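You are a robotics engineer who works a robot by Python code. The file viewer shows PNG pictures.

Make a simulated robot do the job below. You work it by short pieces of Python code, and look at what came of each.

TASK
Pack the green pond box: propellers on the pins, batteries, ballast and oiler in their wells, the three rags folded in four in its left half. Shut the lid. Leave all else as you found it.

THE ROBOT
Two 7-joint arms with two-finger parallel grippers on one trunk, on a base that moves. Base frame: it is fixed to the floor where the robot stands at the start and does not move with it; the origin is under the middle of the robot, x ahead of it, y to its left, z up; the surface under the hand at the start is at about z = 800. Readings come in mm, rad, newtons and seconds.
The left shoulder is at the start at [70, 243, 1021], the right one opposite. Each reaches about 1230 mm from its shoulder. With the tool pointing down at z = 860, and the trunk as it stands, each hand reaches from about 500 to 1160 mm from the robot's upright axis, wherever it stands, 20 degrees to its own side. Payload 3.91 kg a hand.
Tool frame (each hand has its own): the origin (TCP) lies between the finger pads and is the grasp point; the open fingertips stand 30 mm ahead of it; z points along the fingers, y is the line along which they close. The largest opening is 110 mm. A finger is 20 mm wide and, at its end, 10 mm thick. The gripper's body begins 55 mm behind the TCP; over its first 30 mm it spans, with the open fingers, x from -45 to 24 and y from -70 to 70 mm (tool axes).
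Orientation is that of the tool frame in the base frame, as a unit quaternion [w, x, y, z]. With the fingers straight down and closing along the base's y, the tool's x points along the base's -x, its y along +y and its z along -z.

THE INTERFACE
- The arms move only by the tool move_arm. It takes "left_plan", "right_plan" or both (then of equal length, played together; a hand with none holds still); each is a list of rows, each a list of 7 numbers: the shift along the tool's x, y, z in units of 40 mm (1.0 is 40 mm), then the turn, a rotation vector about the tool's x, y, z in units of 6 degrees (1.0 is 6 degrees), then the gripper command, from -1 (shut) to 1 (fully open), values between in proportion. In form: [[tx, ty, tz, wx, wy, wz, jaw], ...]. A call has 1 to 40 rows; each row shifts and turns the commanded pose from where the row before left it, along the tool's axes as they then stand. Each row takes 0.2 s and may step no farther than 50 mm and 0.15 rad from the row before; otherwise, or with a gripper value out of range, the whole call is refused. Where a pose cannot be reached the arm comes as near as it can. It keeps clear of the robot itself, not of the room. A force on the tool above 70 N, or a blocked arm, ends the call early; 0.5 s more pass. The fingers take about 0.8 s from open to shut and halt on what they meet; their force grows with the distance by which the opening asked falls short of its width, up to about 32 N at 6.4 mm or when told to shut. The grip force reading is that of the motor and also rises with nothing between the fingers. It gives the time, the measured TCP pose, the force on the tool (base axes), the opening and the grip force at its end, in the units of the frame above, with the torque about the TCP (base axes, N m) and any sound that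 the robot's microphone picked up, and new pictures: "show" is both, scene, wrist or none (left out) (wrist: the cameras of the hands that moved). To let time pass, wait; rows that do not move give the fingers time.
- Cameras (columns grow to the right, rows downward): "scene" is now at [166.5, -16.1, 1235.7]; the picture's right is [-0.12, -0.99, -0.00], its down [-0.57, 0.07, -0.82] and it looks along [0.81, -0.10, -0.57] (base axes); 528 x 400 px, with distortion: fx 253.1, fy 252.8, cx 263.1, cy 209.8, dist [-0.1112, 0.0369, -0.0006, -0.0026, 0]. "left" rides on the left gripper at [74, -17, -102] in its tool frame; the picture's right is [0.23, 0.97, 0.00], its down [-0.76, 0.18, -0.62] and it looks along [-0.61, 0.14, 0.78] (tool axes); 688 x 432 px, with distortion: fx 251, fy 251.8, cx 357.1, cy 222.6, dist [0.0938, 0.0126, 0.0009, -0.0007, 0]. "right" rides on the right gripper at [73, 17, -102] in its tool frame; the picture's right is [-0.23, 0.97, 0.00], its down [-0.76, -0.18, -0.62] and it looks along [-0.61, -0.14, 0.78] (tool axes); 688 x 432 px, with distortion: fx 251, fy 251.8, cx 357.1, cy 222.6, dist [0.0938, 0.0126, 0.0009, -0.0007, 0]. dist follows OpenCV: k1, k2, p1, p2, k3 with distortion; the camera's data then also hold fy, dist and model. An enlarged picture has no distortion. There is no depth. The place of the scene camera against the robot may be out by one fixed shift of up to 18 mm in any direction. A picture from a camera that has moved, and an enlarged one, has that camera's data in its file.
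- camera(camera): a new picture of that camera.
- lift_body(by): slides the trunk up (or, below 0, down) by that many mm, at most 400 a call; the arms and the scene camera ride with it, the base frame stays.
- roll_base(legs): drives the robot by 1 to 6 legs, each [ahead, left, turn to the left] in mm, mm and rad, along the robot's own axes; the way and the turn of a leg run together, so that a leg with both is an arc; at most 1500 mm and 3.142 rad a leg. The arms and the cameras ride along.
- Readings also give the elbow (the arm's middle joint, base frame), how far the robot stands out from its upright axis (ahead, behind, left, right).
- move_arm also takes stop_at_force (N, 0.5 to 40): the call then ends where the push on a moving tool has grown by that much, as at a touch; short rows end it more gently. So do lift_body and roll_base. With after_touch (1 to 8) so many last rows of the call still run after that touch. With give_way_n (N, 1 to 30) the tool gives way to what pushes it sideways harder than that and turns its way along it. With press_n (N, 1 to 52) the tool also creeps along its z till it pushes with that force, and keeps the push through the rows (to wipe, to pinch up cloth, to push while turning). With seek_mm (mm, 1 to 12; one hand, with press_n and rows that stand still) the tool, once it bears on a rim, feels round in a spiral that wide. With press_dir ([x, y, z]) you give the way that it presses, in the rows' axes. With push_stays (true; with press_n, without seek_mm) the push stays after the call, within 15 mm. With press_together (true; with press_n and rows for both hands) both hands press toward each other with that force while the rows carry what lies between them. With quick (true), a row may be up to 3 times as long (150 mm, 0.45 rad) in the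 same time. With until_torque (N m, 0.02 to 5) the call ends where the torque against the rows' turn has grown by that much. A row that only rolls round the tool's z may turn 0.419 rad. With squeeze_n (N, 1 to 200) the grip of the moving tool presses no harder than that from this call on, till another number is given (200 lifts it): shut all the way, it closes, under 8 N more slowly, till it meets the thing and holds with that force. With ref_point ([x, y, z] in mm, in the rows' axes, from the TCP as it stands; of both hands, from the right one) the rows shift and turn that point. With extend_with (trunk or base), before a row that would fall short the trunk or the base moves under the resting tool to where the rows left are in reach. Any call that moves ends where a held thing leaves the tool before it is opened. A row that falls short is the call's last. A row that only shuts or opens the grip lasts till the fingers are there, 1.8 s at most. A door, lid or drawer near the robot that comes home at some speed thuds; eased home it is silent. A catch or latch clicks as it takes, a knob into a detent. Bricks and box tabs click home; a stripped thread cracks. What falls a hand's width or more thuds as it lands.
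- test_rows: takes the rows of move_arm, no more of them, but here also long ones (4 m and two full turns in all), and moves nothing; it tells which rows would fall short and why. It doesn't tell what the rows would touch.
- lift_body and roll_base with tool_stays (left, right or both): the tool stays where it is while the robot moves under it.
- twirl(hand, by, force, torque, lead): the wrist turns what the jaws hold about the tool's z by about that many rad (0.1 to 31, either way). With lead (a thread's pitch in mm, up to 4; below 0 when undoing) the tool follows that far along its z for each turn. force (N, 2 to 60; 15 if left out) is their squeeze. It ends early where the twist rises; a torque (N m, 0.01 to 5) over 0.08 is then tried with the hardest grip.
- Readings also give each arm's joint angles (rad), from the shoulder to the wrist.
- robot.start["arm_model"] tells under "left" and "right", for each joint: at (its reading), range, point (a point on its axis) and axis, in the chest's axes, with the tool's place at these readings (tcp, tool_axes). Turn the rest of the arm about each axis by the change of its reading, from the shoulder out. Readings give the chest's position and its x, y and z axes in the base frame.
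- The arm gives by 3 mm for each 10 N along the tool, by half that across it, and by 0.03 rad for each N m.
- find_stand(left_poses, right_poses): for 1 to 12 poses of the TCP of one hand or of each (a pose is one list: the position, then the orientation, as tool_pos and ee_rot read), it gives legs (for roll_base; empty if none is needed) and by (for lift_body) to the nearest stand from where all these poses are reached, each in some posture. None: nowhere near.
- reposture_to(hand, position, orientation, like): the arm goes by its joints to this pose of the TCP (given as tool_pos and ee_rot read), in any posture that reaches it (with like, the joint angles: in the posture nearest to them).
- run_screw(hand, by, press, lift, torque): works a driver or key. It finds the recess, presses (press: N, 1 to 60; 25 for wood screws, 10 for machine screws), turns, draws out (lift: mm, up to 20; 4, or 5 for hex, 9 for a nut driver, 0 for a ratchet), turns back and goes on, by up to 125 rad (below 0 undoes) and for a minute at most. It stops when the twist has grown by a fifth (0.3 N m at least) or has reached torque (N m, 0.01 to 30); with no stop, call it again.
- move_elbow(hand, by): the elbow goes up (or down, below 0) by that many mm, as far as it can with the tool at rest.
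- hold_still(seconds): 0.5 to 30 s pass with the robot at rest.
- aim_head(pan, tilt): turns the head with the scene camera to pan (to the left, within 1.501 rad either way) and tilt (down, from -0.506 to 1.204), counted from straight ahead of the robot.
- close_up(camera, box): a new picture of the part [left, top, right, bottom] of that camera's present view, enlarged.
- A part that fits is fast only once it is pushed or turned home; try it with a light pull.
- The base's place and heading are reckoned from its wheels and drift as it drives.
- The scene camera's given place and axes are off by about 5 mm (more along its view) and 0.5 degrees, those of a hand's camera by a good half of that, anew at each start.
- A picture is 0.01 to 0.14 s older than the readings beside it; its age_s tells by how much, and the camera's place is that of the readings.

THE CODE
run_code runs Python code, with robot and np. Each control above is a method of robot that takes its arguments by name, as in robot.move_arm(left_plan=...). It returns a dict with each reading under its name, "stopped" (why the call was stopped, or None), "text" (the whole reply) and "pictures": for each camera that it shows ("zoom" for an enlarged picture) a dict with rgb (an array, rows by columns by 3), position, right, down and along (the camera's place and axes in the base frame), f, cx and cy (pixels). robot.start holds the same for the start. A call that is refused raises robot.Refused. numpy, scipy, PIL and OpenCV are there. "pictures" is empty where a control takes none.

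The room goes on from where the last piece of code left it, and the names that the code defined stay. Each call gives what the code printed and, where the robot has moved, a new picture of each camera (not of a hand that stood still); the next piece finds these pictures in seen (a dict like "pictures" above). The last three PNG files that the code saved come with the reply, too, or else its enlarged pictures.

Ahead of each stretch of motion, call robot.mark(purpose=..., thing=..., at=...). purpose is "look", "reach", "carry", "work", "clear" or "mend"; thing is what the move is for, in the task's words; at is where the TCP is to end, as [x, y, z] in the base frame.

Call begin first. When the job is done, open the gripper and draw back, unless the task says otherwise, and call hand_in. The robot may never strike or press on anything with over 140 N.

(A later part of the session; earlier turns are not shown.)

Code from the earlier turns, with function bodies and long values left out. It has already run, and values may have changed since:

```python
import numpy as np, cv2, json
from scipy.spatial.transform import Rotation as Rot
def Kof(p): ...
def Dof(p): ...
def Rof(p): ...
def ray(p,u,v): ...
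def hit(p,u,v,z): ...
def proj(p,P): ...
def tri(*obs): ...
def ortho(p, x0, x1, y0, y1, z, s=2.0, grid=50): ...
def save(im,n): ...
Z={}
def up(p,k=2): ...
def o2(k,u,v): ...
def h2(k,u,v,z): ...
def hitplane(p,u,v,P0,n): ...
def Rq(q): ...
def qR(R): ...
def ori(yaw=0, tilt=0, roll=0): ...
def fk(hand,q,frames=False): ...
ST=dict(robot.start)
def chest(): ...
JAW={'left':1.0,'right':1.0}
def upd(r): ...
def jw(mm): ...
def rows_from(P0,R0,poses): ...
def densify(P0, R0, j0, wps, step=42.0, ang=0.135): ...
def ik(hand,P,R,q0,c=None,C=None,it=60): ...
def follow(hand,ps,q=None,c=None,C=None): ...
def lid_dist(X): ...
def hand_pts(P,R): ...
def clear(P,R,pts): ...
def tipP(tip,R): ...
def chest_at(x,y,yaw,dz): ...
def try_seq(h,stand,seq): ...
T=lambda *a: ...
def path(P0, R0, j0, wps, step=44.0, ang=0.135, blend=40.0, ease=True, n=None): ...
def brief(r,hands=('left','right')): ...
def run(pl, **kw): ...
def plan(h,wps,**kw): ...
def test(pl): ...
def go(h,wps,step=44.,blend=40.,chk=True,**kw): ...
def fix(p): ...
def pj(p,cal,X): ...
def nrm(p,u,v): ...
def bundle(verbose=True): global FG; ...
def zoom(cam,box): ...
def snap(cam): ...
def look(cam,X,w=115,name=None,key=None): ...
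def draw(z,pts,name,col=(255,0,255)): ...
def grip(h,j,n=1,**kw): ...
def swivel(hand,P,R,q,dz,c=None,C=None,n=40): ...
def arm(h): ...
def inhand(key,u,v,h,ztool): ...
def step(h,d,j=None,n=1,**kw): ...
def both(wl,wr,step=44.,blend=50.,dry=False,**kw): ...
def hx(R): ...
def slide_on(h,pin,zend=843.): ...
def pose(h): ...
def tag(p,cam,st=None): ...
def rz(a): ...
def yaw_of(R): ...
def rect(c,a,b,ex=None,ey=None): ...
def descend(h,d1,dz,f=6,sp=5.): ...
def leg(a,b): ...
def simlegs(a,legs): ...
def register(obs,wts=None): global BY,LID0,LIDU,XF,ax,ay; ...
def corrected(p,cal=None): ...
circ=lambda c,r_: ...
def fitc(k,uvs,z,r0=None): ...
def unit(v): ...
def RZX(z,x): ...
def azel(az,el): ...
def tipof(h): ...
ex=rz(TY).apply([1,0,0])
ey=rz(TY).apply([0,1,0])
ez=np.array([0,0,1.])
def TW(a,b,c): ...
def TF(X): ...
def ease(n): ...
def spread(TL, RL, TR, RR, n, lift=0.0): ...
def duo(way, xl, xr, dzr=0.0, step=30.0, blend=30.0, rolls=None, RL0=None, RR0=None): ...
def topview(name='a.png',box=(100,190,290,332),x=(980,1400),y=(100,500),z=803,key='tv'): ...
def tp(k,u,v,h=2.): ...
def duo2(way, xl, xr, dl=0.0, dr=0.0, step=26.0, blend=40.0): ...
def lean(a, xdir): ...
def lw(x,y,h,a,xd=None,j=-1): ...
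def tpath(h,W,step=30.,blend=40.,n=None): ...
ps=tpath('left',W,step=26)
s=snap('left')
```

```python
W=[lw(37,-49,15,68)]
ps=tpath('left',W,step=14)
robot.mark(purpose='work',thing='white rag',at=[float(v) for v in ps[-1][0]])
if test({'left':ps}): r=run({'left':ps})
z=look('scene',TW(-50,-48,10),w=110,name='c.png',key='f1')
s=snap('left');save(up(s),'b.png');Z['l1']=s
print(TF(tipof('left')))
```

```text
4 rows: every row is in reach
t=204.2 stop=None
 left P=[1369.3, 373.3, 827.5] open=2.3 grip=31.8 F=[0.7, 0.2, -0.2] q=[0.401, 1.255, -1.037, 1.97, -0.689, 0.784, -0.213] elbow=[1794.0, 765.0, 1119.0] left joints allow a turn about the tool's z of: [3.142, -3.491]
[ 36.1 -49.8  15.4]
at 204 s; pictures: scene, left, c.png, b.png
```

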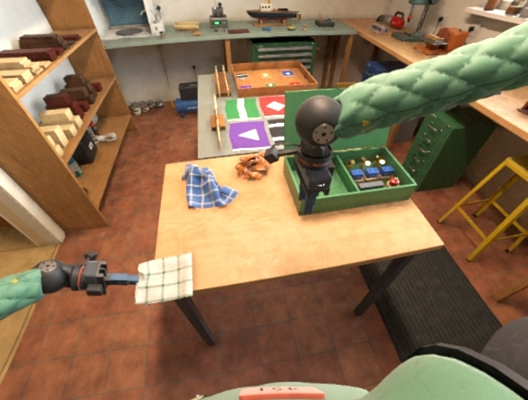

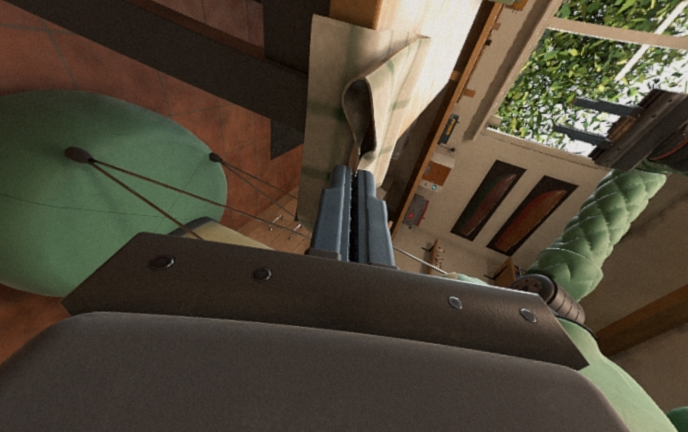

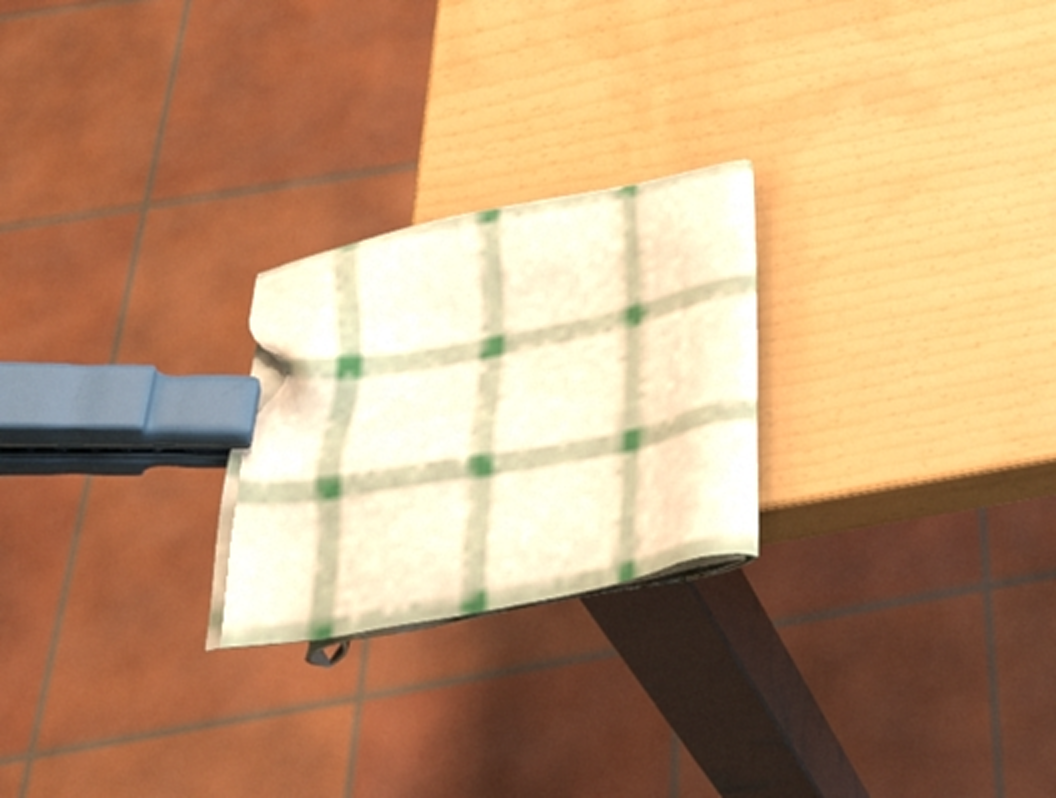

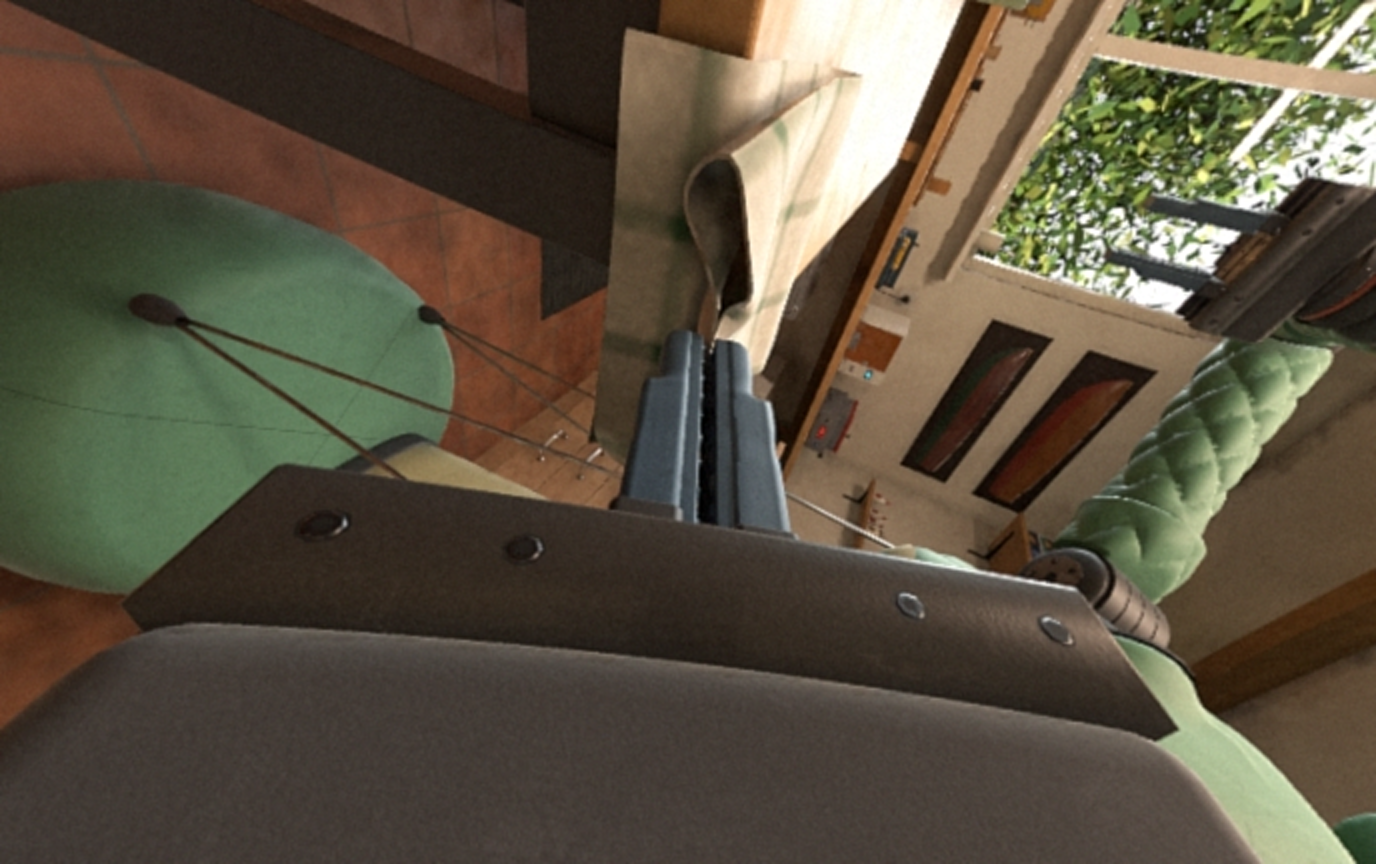

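```python
for uv,h in [((491,346),8),((481,465),8),((634,314),8),((631,440),8),((757,410),8),((752,165),8),((758,553),8),((488,215),10),((473,603),6)]:
    print(uv,np.round(tp('f1',*uv,h),1))
for xd in(-ey,ey):
    R=lean(-6,xd);W=[(TW(-135,-48,120),R,jw(46)),(TW(-97,-48,25),R,jw(46))]
    ps=tpath('right',W,step=40);print(test({'right':ps}))
    f=follow('right',ps)
    for q,e,pts in f[::3]+[f[-1]]: print(np.round(q,2),round(e,4),np.round(pts[3]))
    q=f[-1][0]
    for tip in [TW(-97,-48,250),np.array([815,60,1050.]),np.array([815,60,960.]),np.array([665,50,830.])]:
        q,e,pts=ik('right',tipP(tip,R),R,q);print('  ',np.round(q,2),round(e,4),np.round(pts[3]),clear(tipP(tip,R),R,pts))
```

```text
(491, 346) [-31.2 -66.7   8. ]
(481, 465) [-31.5 -25.8   8. ]
(634, 314) [-76.2 -70.    8. ]
(631, 440) [-77.  -25.8   8. ]
(757, 410) [-115.8  -28.9    8. ]
(752, 165) [-113.6 -120.     8. ]
(758, 553) [-116.4   18.1    8. ]
(488, 215) [ -27. -115.   10.]
(473, 603) [-32.1  17.4   6. ]
16 rows: every row is in reach
True
[ 2.   0.9 -2.2  2.4 -1.6  1.2 -0.1] 0.0 [ 429.  413. 1432.]
[ 1.9  0.7 -2.1  2.3 -1.6  1.1  0.4] 0.0 [ 498.  352. 1427.]
[ 1.9  0.6 -2.1  2.3 -1.6  1.1  0.9] 0.0 [ 569.  305. 1409.]
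[ 1.8  0.5 -2.1  2.2 -1.7  1.1  1.4] 0.0 [ 640.  271. 1382.]
[ 1.7  0.3 -2.   2.1 -1.7  1.   1.9] 0.0 [ 707.  249. 1344.]
[ 1.6  0.2 -2.1  2.  -1.9  1.   1.9] 0.0 [ 761.  240. 1281.]
[ 1.6  0.2 -2.1  2.  -1.9  1.   1.9] 0.0 [ 761.  240. 1281.]
   [ 1.8  0.3 -1.9  2.1 -1.5  1.1  1.8] 0.0001 [ 721.  261. 1428.] (485, 540, 429)
   [ 1.8  0.9 -2.   1.8 -1.4  1.3  0.8] 0.0 [ 436.  392. 1381.] (83, 132, 178)
   [ 1.7  0.9 -2.   1.7 -1.4  1.1  0.8] 0.0001 [ 444.  378. 1345.] (56, 112, 130)
   [ 1.6  1.  -2.1  1.6 -1.4  1.   0.6] 0.0 [ 401.  418. 1286.] (33, 89, 104)
16 rows: every row is in reach
True
[ 2.   0.9 -2.2  2.4 -1.6  1.2 -0.2] 0.0 [ 429.  413. 1432.]
[ 1.9  0.7 -2.2  2.4 -1.6  1.1 -0.4] 0.0 [ 498.  353. 1429.]
[ 1.9  0.6 -2.1  2.3 -1.7  1.1 -0.7] 0.0 [ 573.  305. 1417.]
[ 1.8  0.4 -2.1  2.2 -1.7  1.  -1. ] 0.0 [ 650.  271. 1400.]
[ 1.8  0.3 -2.1  2.1 -1.7  1.  -1.3] 0.0 [ 722.  250. 1374.]
[ 1.6  0.2 -2.1  2.  -1.8  0.9 -1.2] 0.0 [ 778.  239. 1309.]
[ 1.6  0.2 -2.1  2.  -1.8  0.9 -1.2] 0.0 [ 778.  239. 1309.]
   [ 1.9  0.3 -1.9  2.1 -1.4  1.1 -1.3] 0.0001 [ 731.  269. 1459.] (503, 540, 446)
   [ 1.9  0.9 -2.1  1.8 -1.3  1.2 -2.3] 0.0 [ 442.  391. 1401.] (118, 132, 178)
   [ 1.8  0.8 -2.1  1.7 -1.4  1.1 -2.3] 0.0001 [ 451.  375. 1365.] (103, 112, 130)
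   [ 1.6  1.  -2.2  1.6 -1.4  1.  -2.6] 0.0 [ 407.  411. 1302.] (80, 89, 104)
at 204 s; pictures: scene
```

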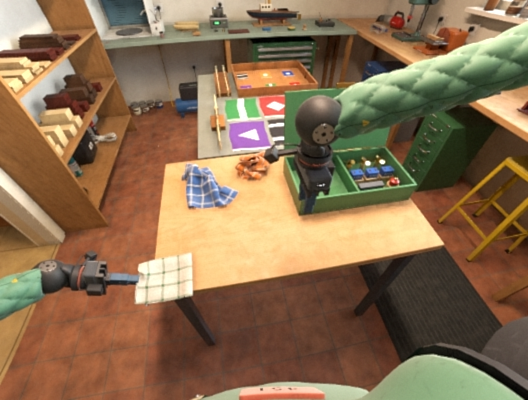

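```python
z=look('scene',np.array([1150,-20,805.]),w=88,name='a.png',key='cb3')
z=look('scene',np.array([970,-110,820.]),w=66,name='b.png',key='co3')
save(up(Z['cb2']),'c.png')
```

```text
at 204 s; pictures: a.png, b.png, c.png
```

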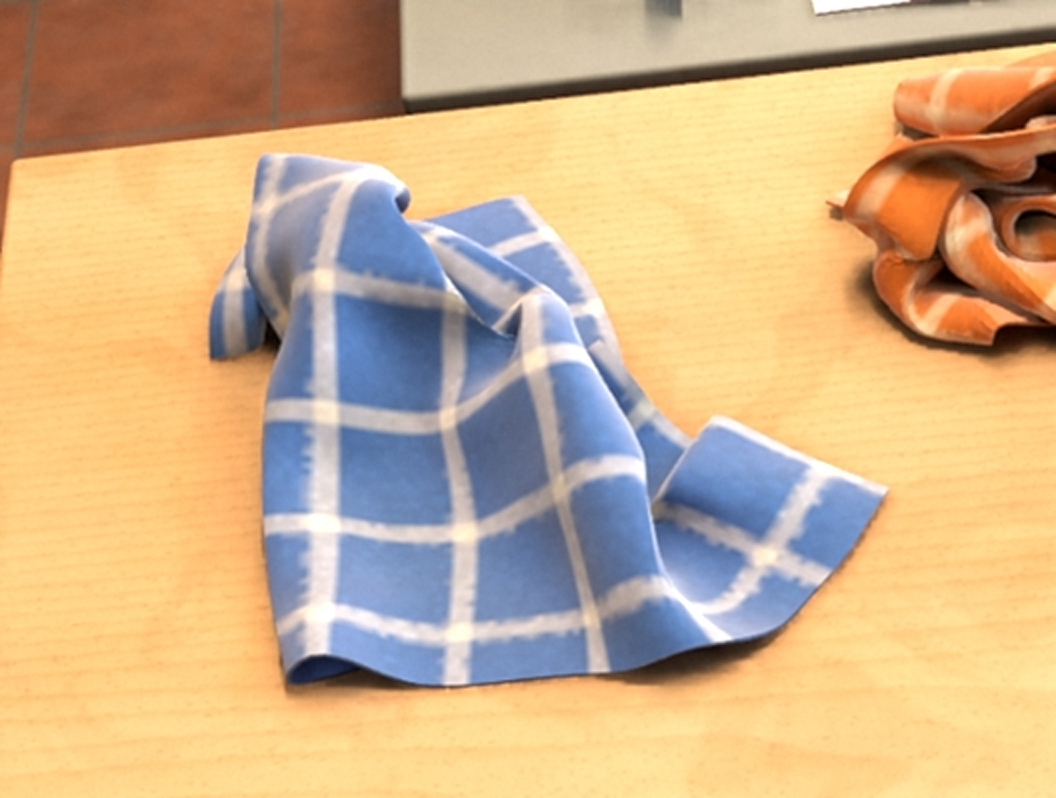

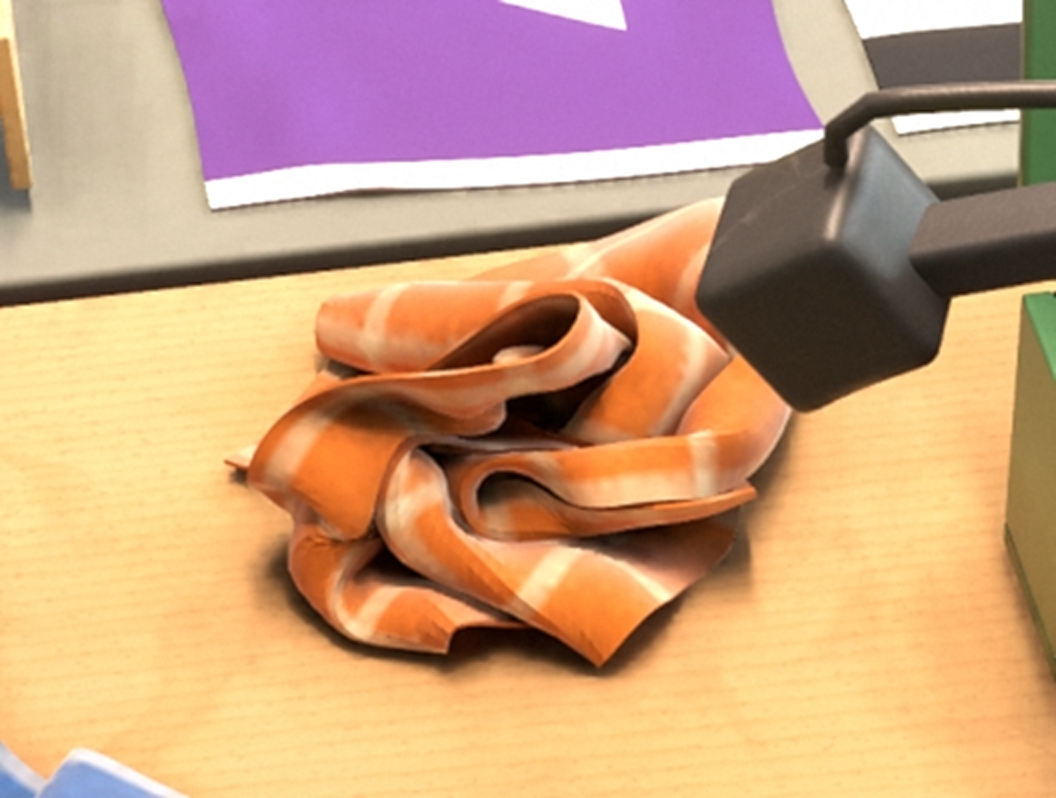

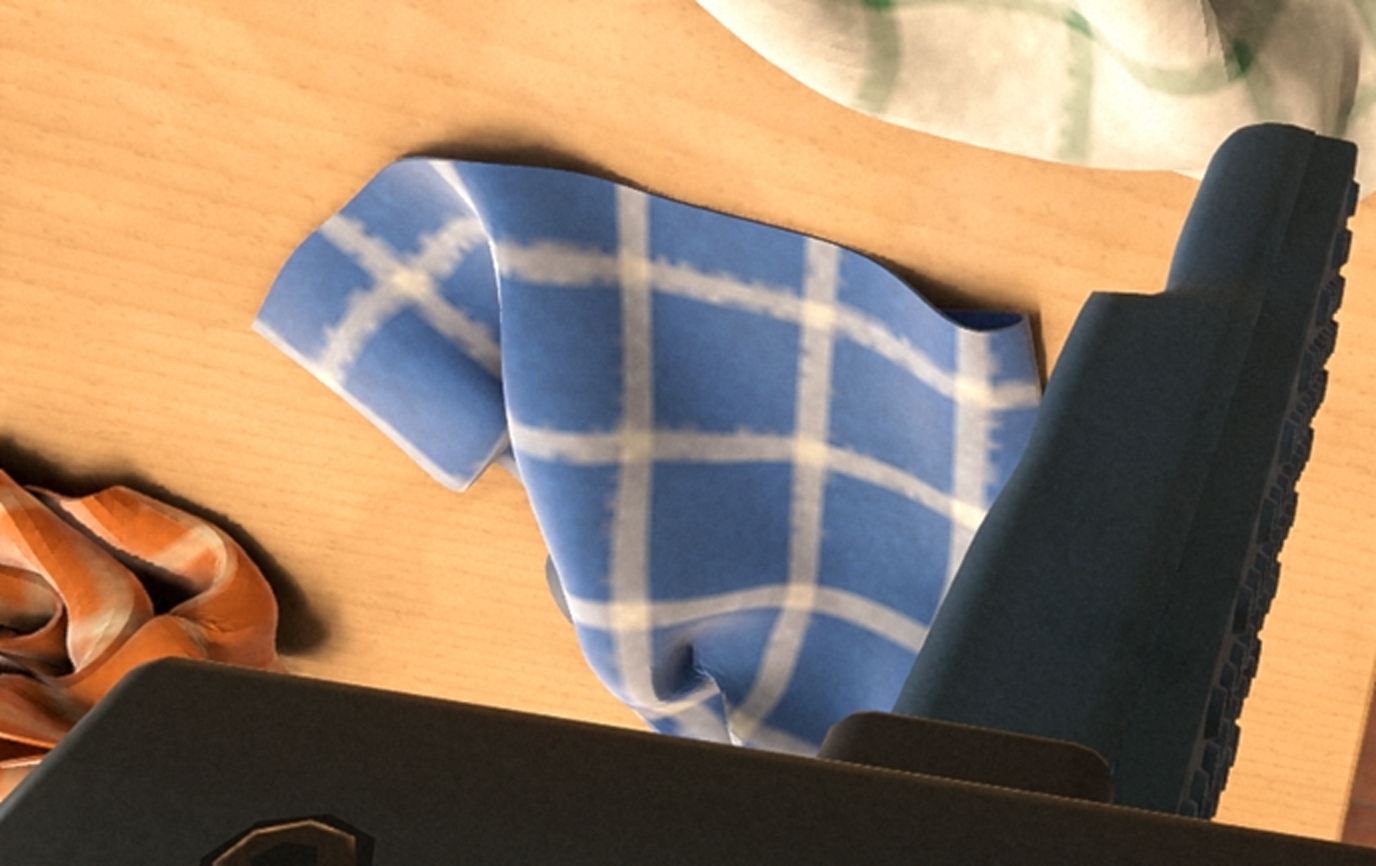

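```python
for n,uv in [('A',(888,490)),('A-hem',(815,462)),('bump',(715,417)),('A-other',(830,575)),('h',(690,440)),('h',(625,370)),('h',(600,305)),('h',(550,230)),('B',(521,197)),('B-other',(425,222)),('C',(211,358)),('C2',(262,347))]:
    print(n,np.round(h2('cb3',*uv,802),1))
print(T(('cb3',888,490),('cb2',252,326)),T(('cb3',715,417),('cb2',462,491)),T(('cb3',815,466),('cb2',330,380)))
print(T(('cb3',460,535),('cb2',812,452)),T(('cb3',457,633),('cb2',820,316)),T(('cb3',322,524),('cb2',966,515)),T(('cb3',320,615),('cb2',975,395)),T(('cb3',447,415),('cb2',800,597)))
```

```text
A [1036.3   30.9  802. ]
A-hem [1059.3   15.2  802. ]
bump [1091.5  -10.2  802. ]
A-other [1056.4   66.8  802. ]
h [1099.8   -0.1  802. ]
h [1121.3  -36.8  802. ]
h [1130.1  -71.1  802. ]
h [1148.1 -113.4  802. ]
B [1158.8 -133.   802. ]
B-other [1192.2 -123.   802. ]
C [1260.5  -59.4  802. ]
C2 [1243.8  -63.   802. ]
(array([1036.4,   28.7,  799.8]), [0.0, 0.0]) (array([1090.3,    3. ,  814. ]), [0.2, 0.2]) (array([1059. ,   25.6,  809.9]), [0.3, 0.3])
(array([1173. ,   35.2,  802.5]), [0.4, 0.4]) (array([1172.5,   76.9,  800.9]), [0.1, 0.1]) (array([1215. ,   33. ,  810.2]), [0.3, 0.3]) (array([1213.3,   70.8,  808.1]), [0.4, 0.4]) (array([1176.2,   -3.6,  817.7]), [0.5, 0.5])
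at 204 s; pictures: none, as the robot has not moved
```

```python
def vert(azx,a=0.):
    # fingers down, tool x toward azimuth azx; a: roll about tool x (deg)
    return RZX(-ez,azel(azx,0))*Rot.from_euler('x',a,degrees=True)
P,R=pose('left')
robot.mark(purpose='clear',thing='white rag',at=[float(v) for v in P+R.apply([0,0,-30])])
r=grip('left',jw(14))
Rb=vert(117)
wl=[(P+R.apply([0,0,-35]),R,jw(14)),(np.array([1400,290,960.]),RZX(-ez*np.cos(.6)-ex*np.sin(.6),azel(-130,0)),jw(30)),(np.array([1300,100,1010.]),vert(-190),jw(36)),(np.array([1180,-110,960.]),Rb,jw(36))]
Rw=lean(-7,-ey)
wr=[(np.array([880,332,1061.]),None,jw(31)),(tipP(TW(-150,-50,150),Rw),Rw,jw(48)),(tipP(TW(-100,-50,45),Rw),Rw,jw(48))]
pl,pr=both(wl,wr,dry=True)
fl=follow('left',pl);fr=follow('right',pr)
for i in range(0,len(pl),2): print(i,np.round(pl[i][0]),np.round(fl[i][0],1),np.round(pr[i][0]),round(np.linalg.norm(pl[i][0]-pr[i][0])))
```

```text
t=204.7 stop=None
 left P=[1370.4, 373.5, 826.9] open=14.4 grip=0.0 F=[0.9, 0.2, -0.2] q=[0.401, 1.255, -1.037, 1.969, -0.688, 0.787, -0.215] elbow=[1794.0, 766.0, 1119.0] left joints allow a turn about the tool's z of: [3.142, -3.491]
25 rows: every row is in reach
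0 [1390.  373.  836.] [ 0.4  1.3 -1.   1.9 -0.7  0.8 -0.2] [ 889.  333. 1058.] 549
2 [1401.  353.  870.] [ 0.5  1.3 -1.   2.  -0.9  0.9 -0.2] [ 909.  335. 1052.] 525
4 [1401.  328.  906.] [ 0.6  1.3 -1.   2.  -1.1  0.9 -0.1] [ 935.  337. 1045.] 486
6 [1399.  302.  939.] [ 0.7  1.3 -1.   2.1 -1.3  1.  -0. ] [ 964.  340. 1036.] 447
8 [1388.  269.  963.] [ 0.8  1.2 -1.1  2.  -1.4  1.2 -0.1] [ 992.  343. 1028.] 408
10 [1369.  231.  976.] [ 0.9  1.1 -1.1  2.  -1.5  1.4 -0.2] [1021.  345. 1020.] 369
12 [1348.  191.  986.] [ 1.   0.9 -1.1  1.9 -1.6  1.5 -0.4] [1049.  348. 1011.] 339
14 [1327.  151.  997.] [ 1.1  0.8 -1.2  1.8 -1.7  1.6 -0.6] [1077.  351. 1003.] 320
16 [1306.  111. 1004.] [ 1.2  0.8 -1.2  1.8 -1.8  1.7 -0.8] [1106.  353.  994.] 314
18 [1275.   57. 1000.] [ 1.2  0.7 -1.3  1.6 -1.8  1.7 -1.1] [1131.  356.  983.] 332
20 [1241.   -4.  985.] [ 1.3  0.5 -1.3  1.4 -1.9  1.6 -1.4] [1159.  358.  959.] 372
22 [1206.  -65.  971.] [ 1.3  0.4 -1.3  1.2 -1.9  1.6 -1.8] [1185.  360.  912.] 429
24 [1180. -110.  960.] [ 1.3  0.3 -1.4  1.  -1.8  1.6 -2. ] [1202.  361.  876.] 479
at 205 s; pictures: scene, left
```

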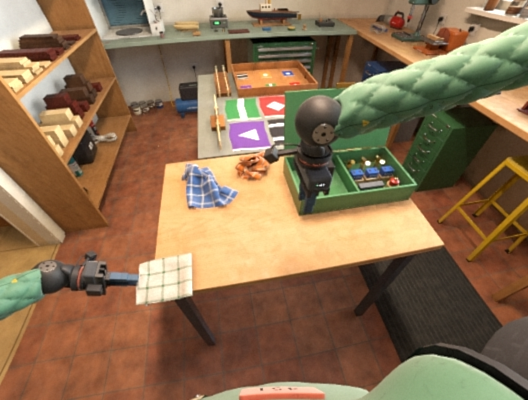

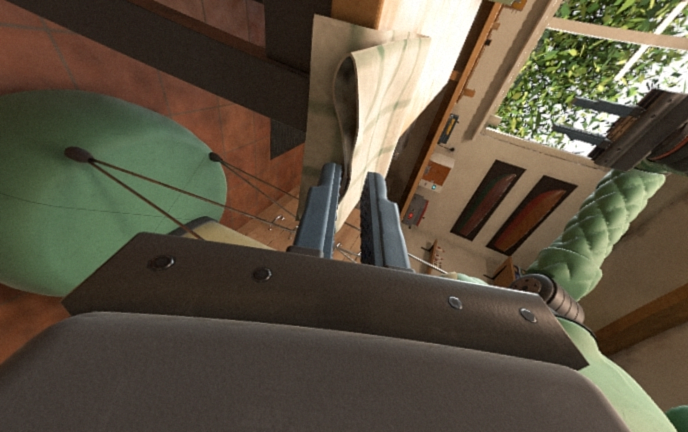

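```python
robot.mark(purpose='reach',thing='white rag (right hand); blue rag (left hand)',at=[float(v) for v in pr[-1][0]])
r=run({'left':pl,'right':pr})
s=snap('right');save(up(s),'a.png');Z['r1']=s
s=snap('left');save(up(s),'b.png');Z['l1']=s
z=look('scene',TW(-50,-48,10),w=110,name='c.png',key='f1')
```

```text
t=210.4 stop=None
 left P=[1179.7, -108.2, 960.3] open=36.3 grip=0.0 F=[0.3, 0.0, 0.3] q=[1.323, 0.312, -1.37, 1.082, -1.848, 1.562, -2.004] elbow=[1456.0, 320.0, 1174.0]
 right P=[1201.7, 362.0, 876.4] open=46.8 grip=0.0 F=[0.0, -0.2, 0.3] q=[1.62, 0.23, -2.089, 2.066, -1.845, 0.988, 1.918] elbow=[752.0, 240.0, 1303.0] left joints allow a turn about the tool's z of: [0.873, -5.236] right joints allow a turn about the tool's z of: [1.222, -4.887]
at 210 s; pictures: scene, right, left, a.png, b.png, c.png
```

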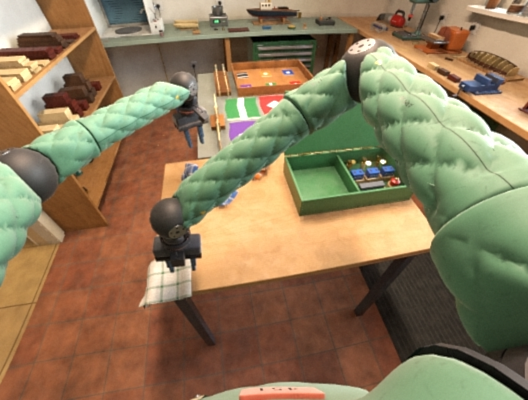

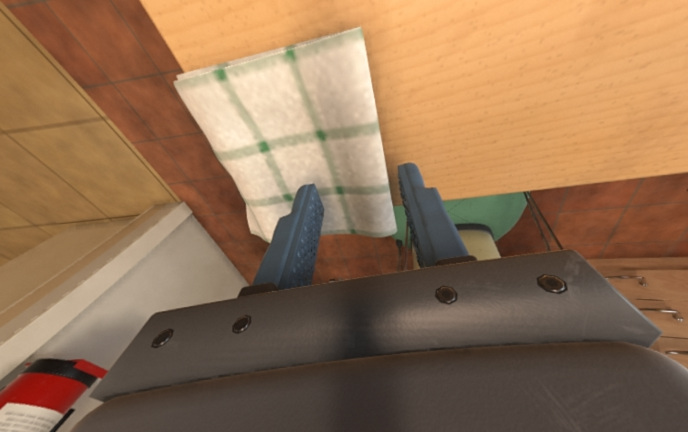

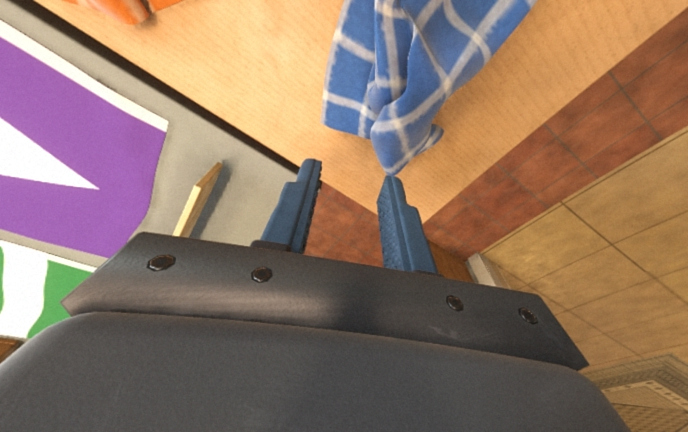

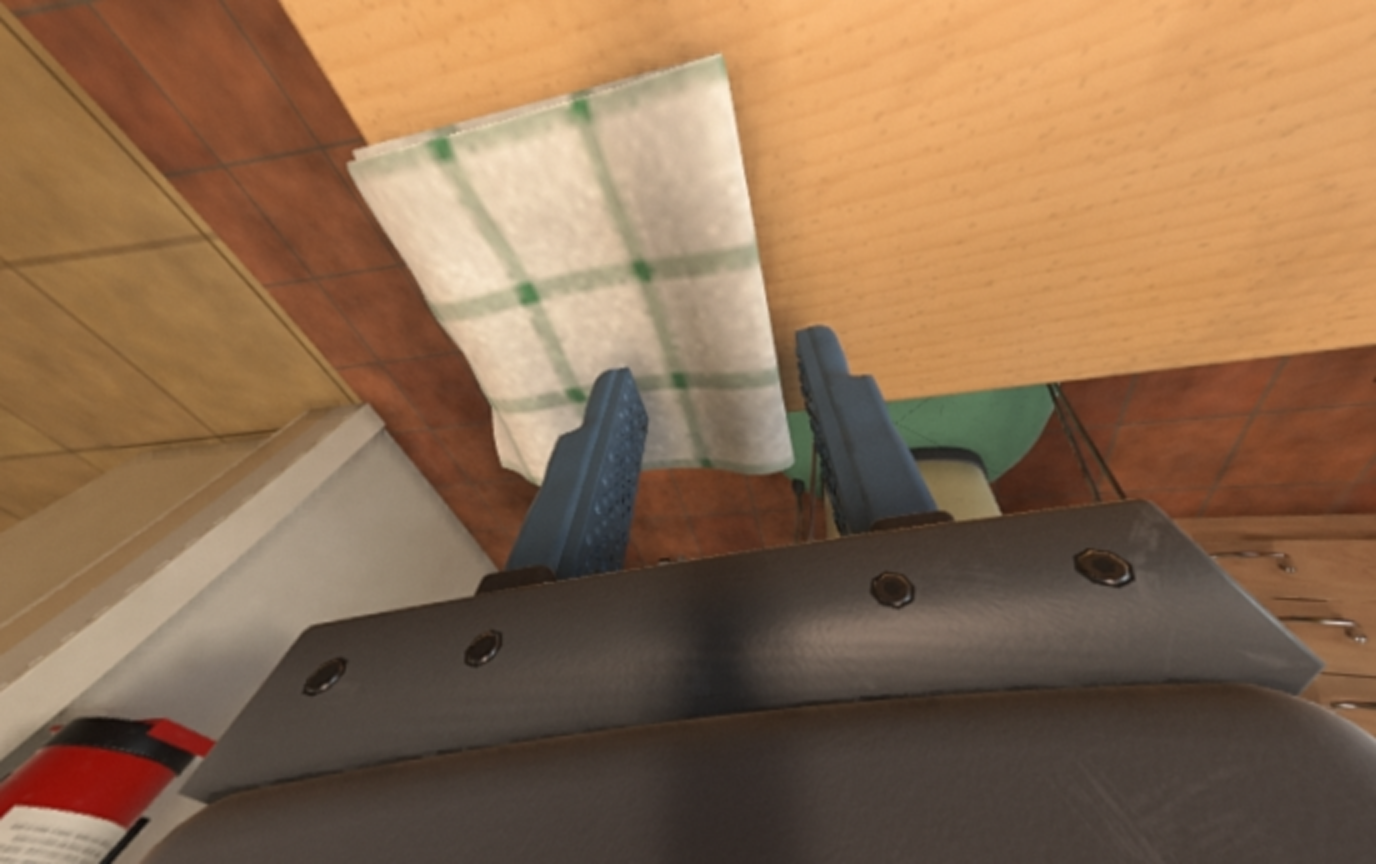

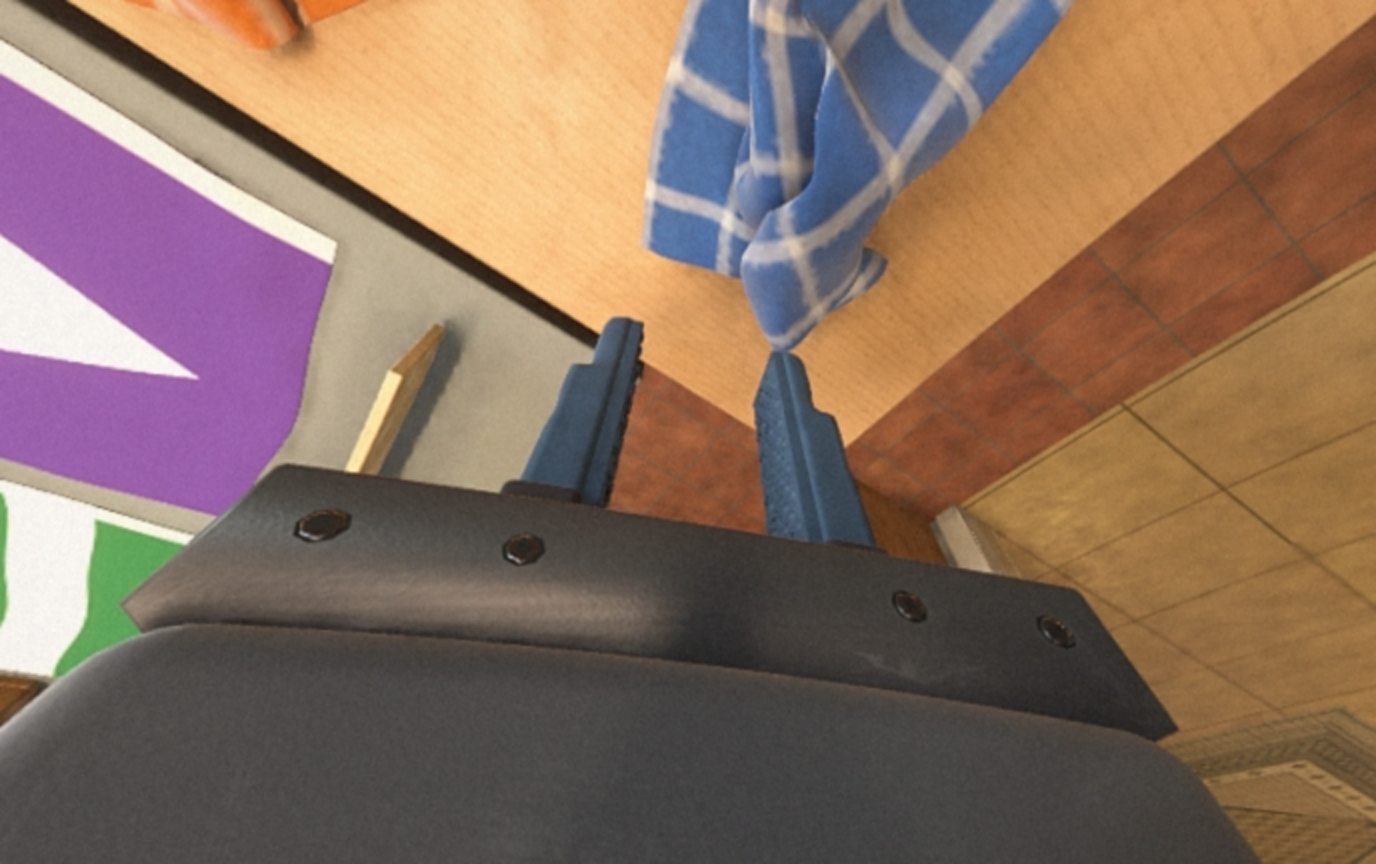

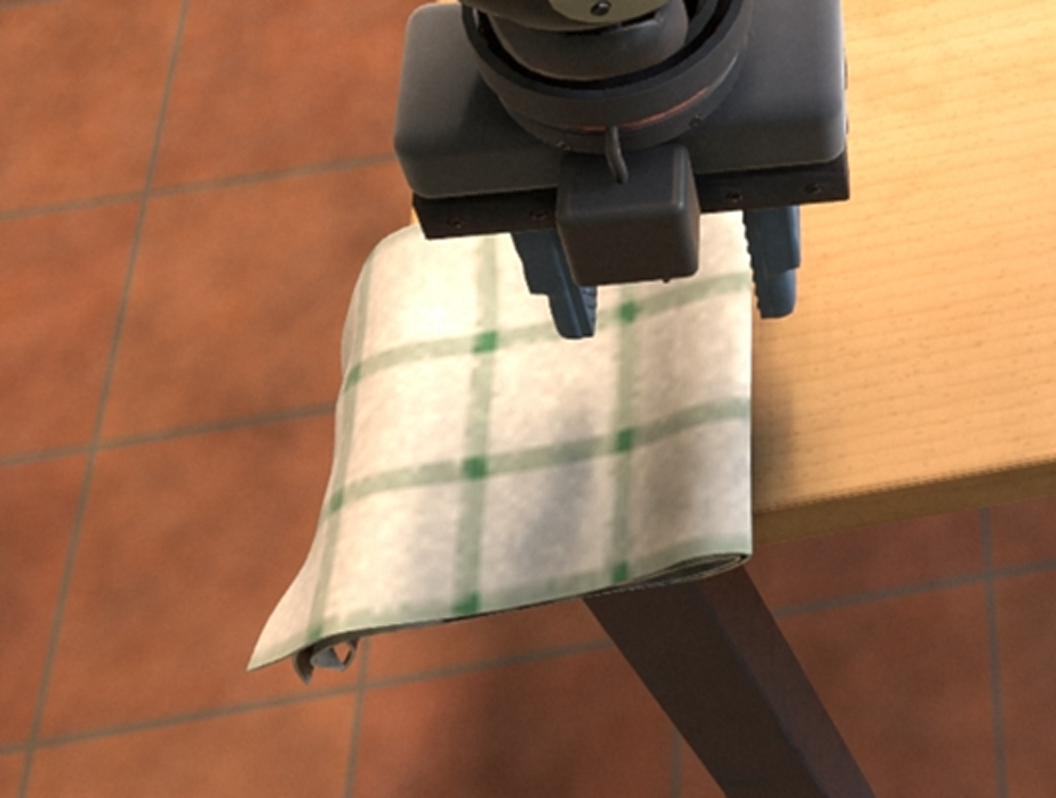

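```python
print(np.round(tp('r1',765,270,8),1),np.round(tp('r1',722,57,8),1),np.round(tp('r1',792,465,8),1),np.round(tp('f1',751,410,8),1))
tip=TW(-95,-50,6)
robot.mark(purpose='reach',thing='white rag',at=[float(v) for v in tipP(tip,Rw)])
r=go('right',[(tipP(tip,Rw),Rw,None)],step=20)
j=JAW['right']
r=upd(robot.move_arm(right_plan=[[0,0,0,0,0,0,j]]*3,press_n=6));brief(r,['right']);print(TF(tipof('right')))
s=snap('right');save(up(s),'a.png')
```

```text
[-114.7  -63.9    8. ] [-112.1 -117.6    8. ] [-112.6   21.6    8. ] [-113.6  -29.1    8. ]
3 rows: every row is in reach
t=211.5 stop=None
 right P=[1206.4, 360.7, 836.5] open=46.8 grip=0.1 F=[0.1, -0.3, 0.4] q=[1.574, 0.206, -2.122, 2.021, -1.892, 0.962, 1.925] elbow=[764.0, 239.0, 1276.0] right joints allow a turn about the tool's z of: [1.92, -5.061]
t=212.3 stop=None
 right P=[1206.4, 360.8, 834.1] open=47.2 grip=0.6 F=[-2.1, 0.1, 6.1] q=[1.571, 0.204, -2.124, 2.014, -1.89, 0.965, 1.922] elbow=[766.0, 239.0, 1274.0] right joints allow a turn about the tool's z of: [1.92, -5.061]
[-95.3 -50.3   3.3]
at 212 s; pictures: scene, right, a.png
```

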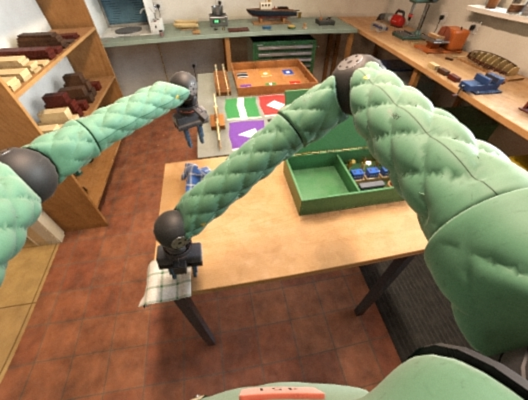

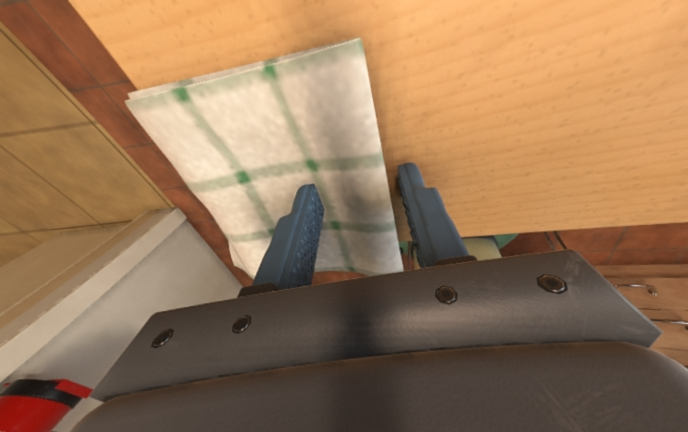

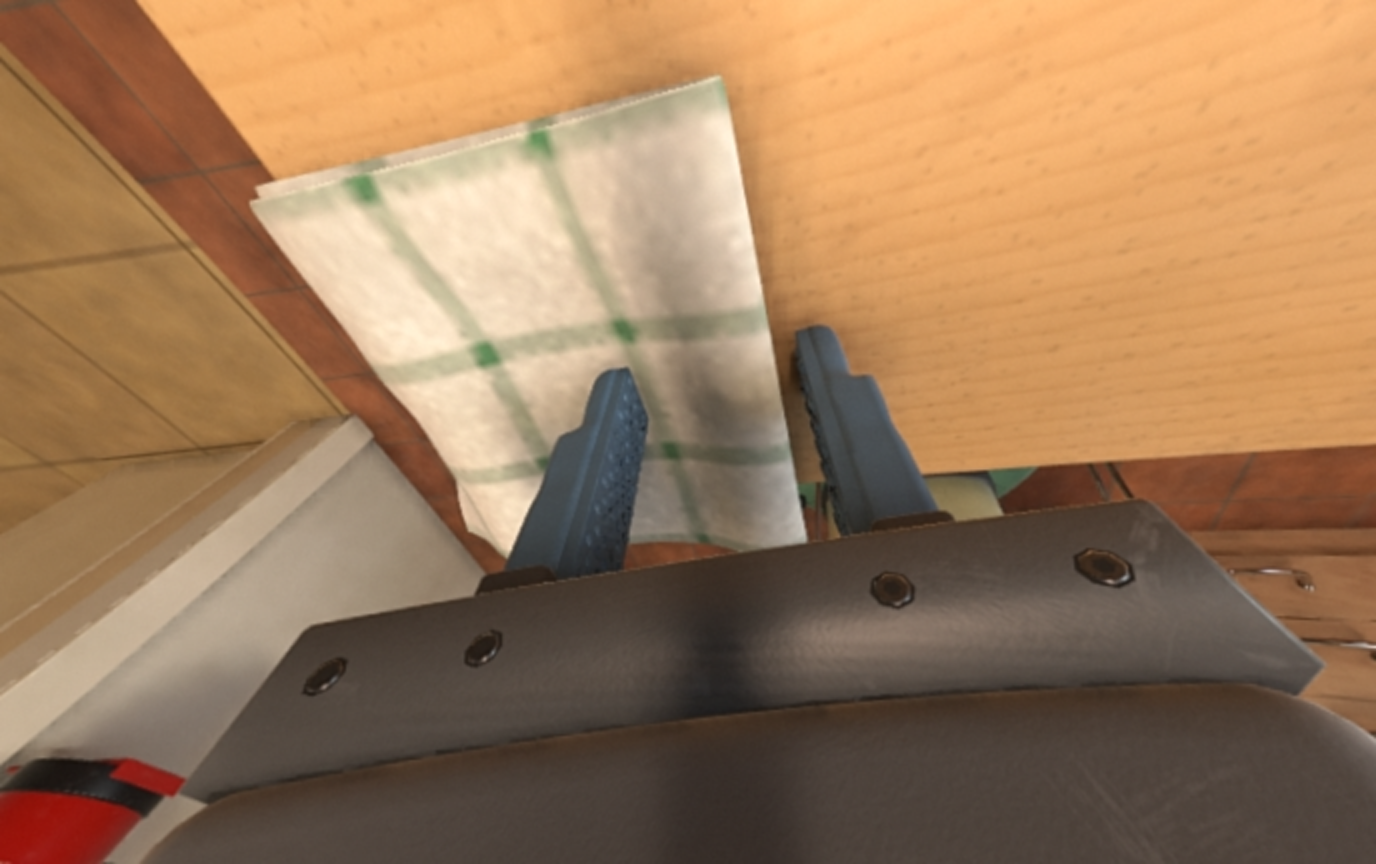

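```python
robot.mark(purpose='work',thing='white rag',at=[float(v) for v in pose('right')[0]])
r=upd(robot.move_arm(right_plan=[[0,0,0,0,0,0,-1]],press_n=6));JAW['right']=-1;brief(r,['right']);print(TF(tipof('right')))
s=snap('right');save(up(s),'a.png')
z=zoom('right',[260,100,440,260]);save(up(z),'b.png')
z=look('scene',TW(-50,-48,10),w=110,name='c.png',key='f1')
```

```text
t=213.7 stop=None
 right P=[1207.2, 360.5, 832.4] open=10.9 grip=31.9 F=[0.1, -0.5, 5.7] q=[1.567, 0.204, -2.122, 2.012, -1.892, 0.965, 1.922] elbow=[766.0, 239.0, 1272.0] right joints allow a turn about the tool's z of: [1.92, -5.061]
[-94.5 -50.6   1.6]
at 214 s; pictures: scene, right, a.png, b.png, c.png
```

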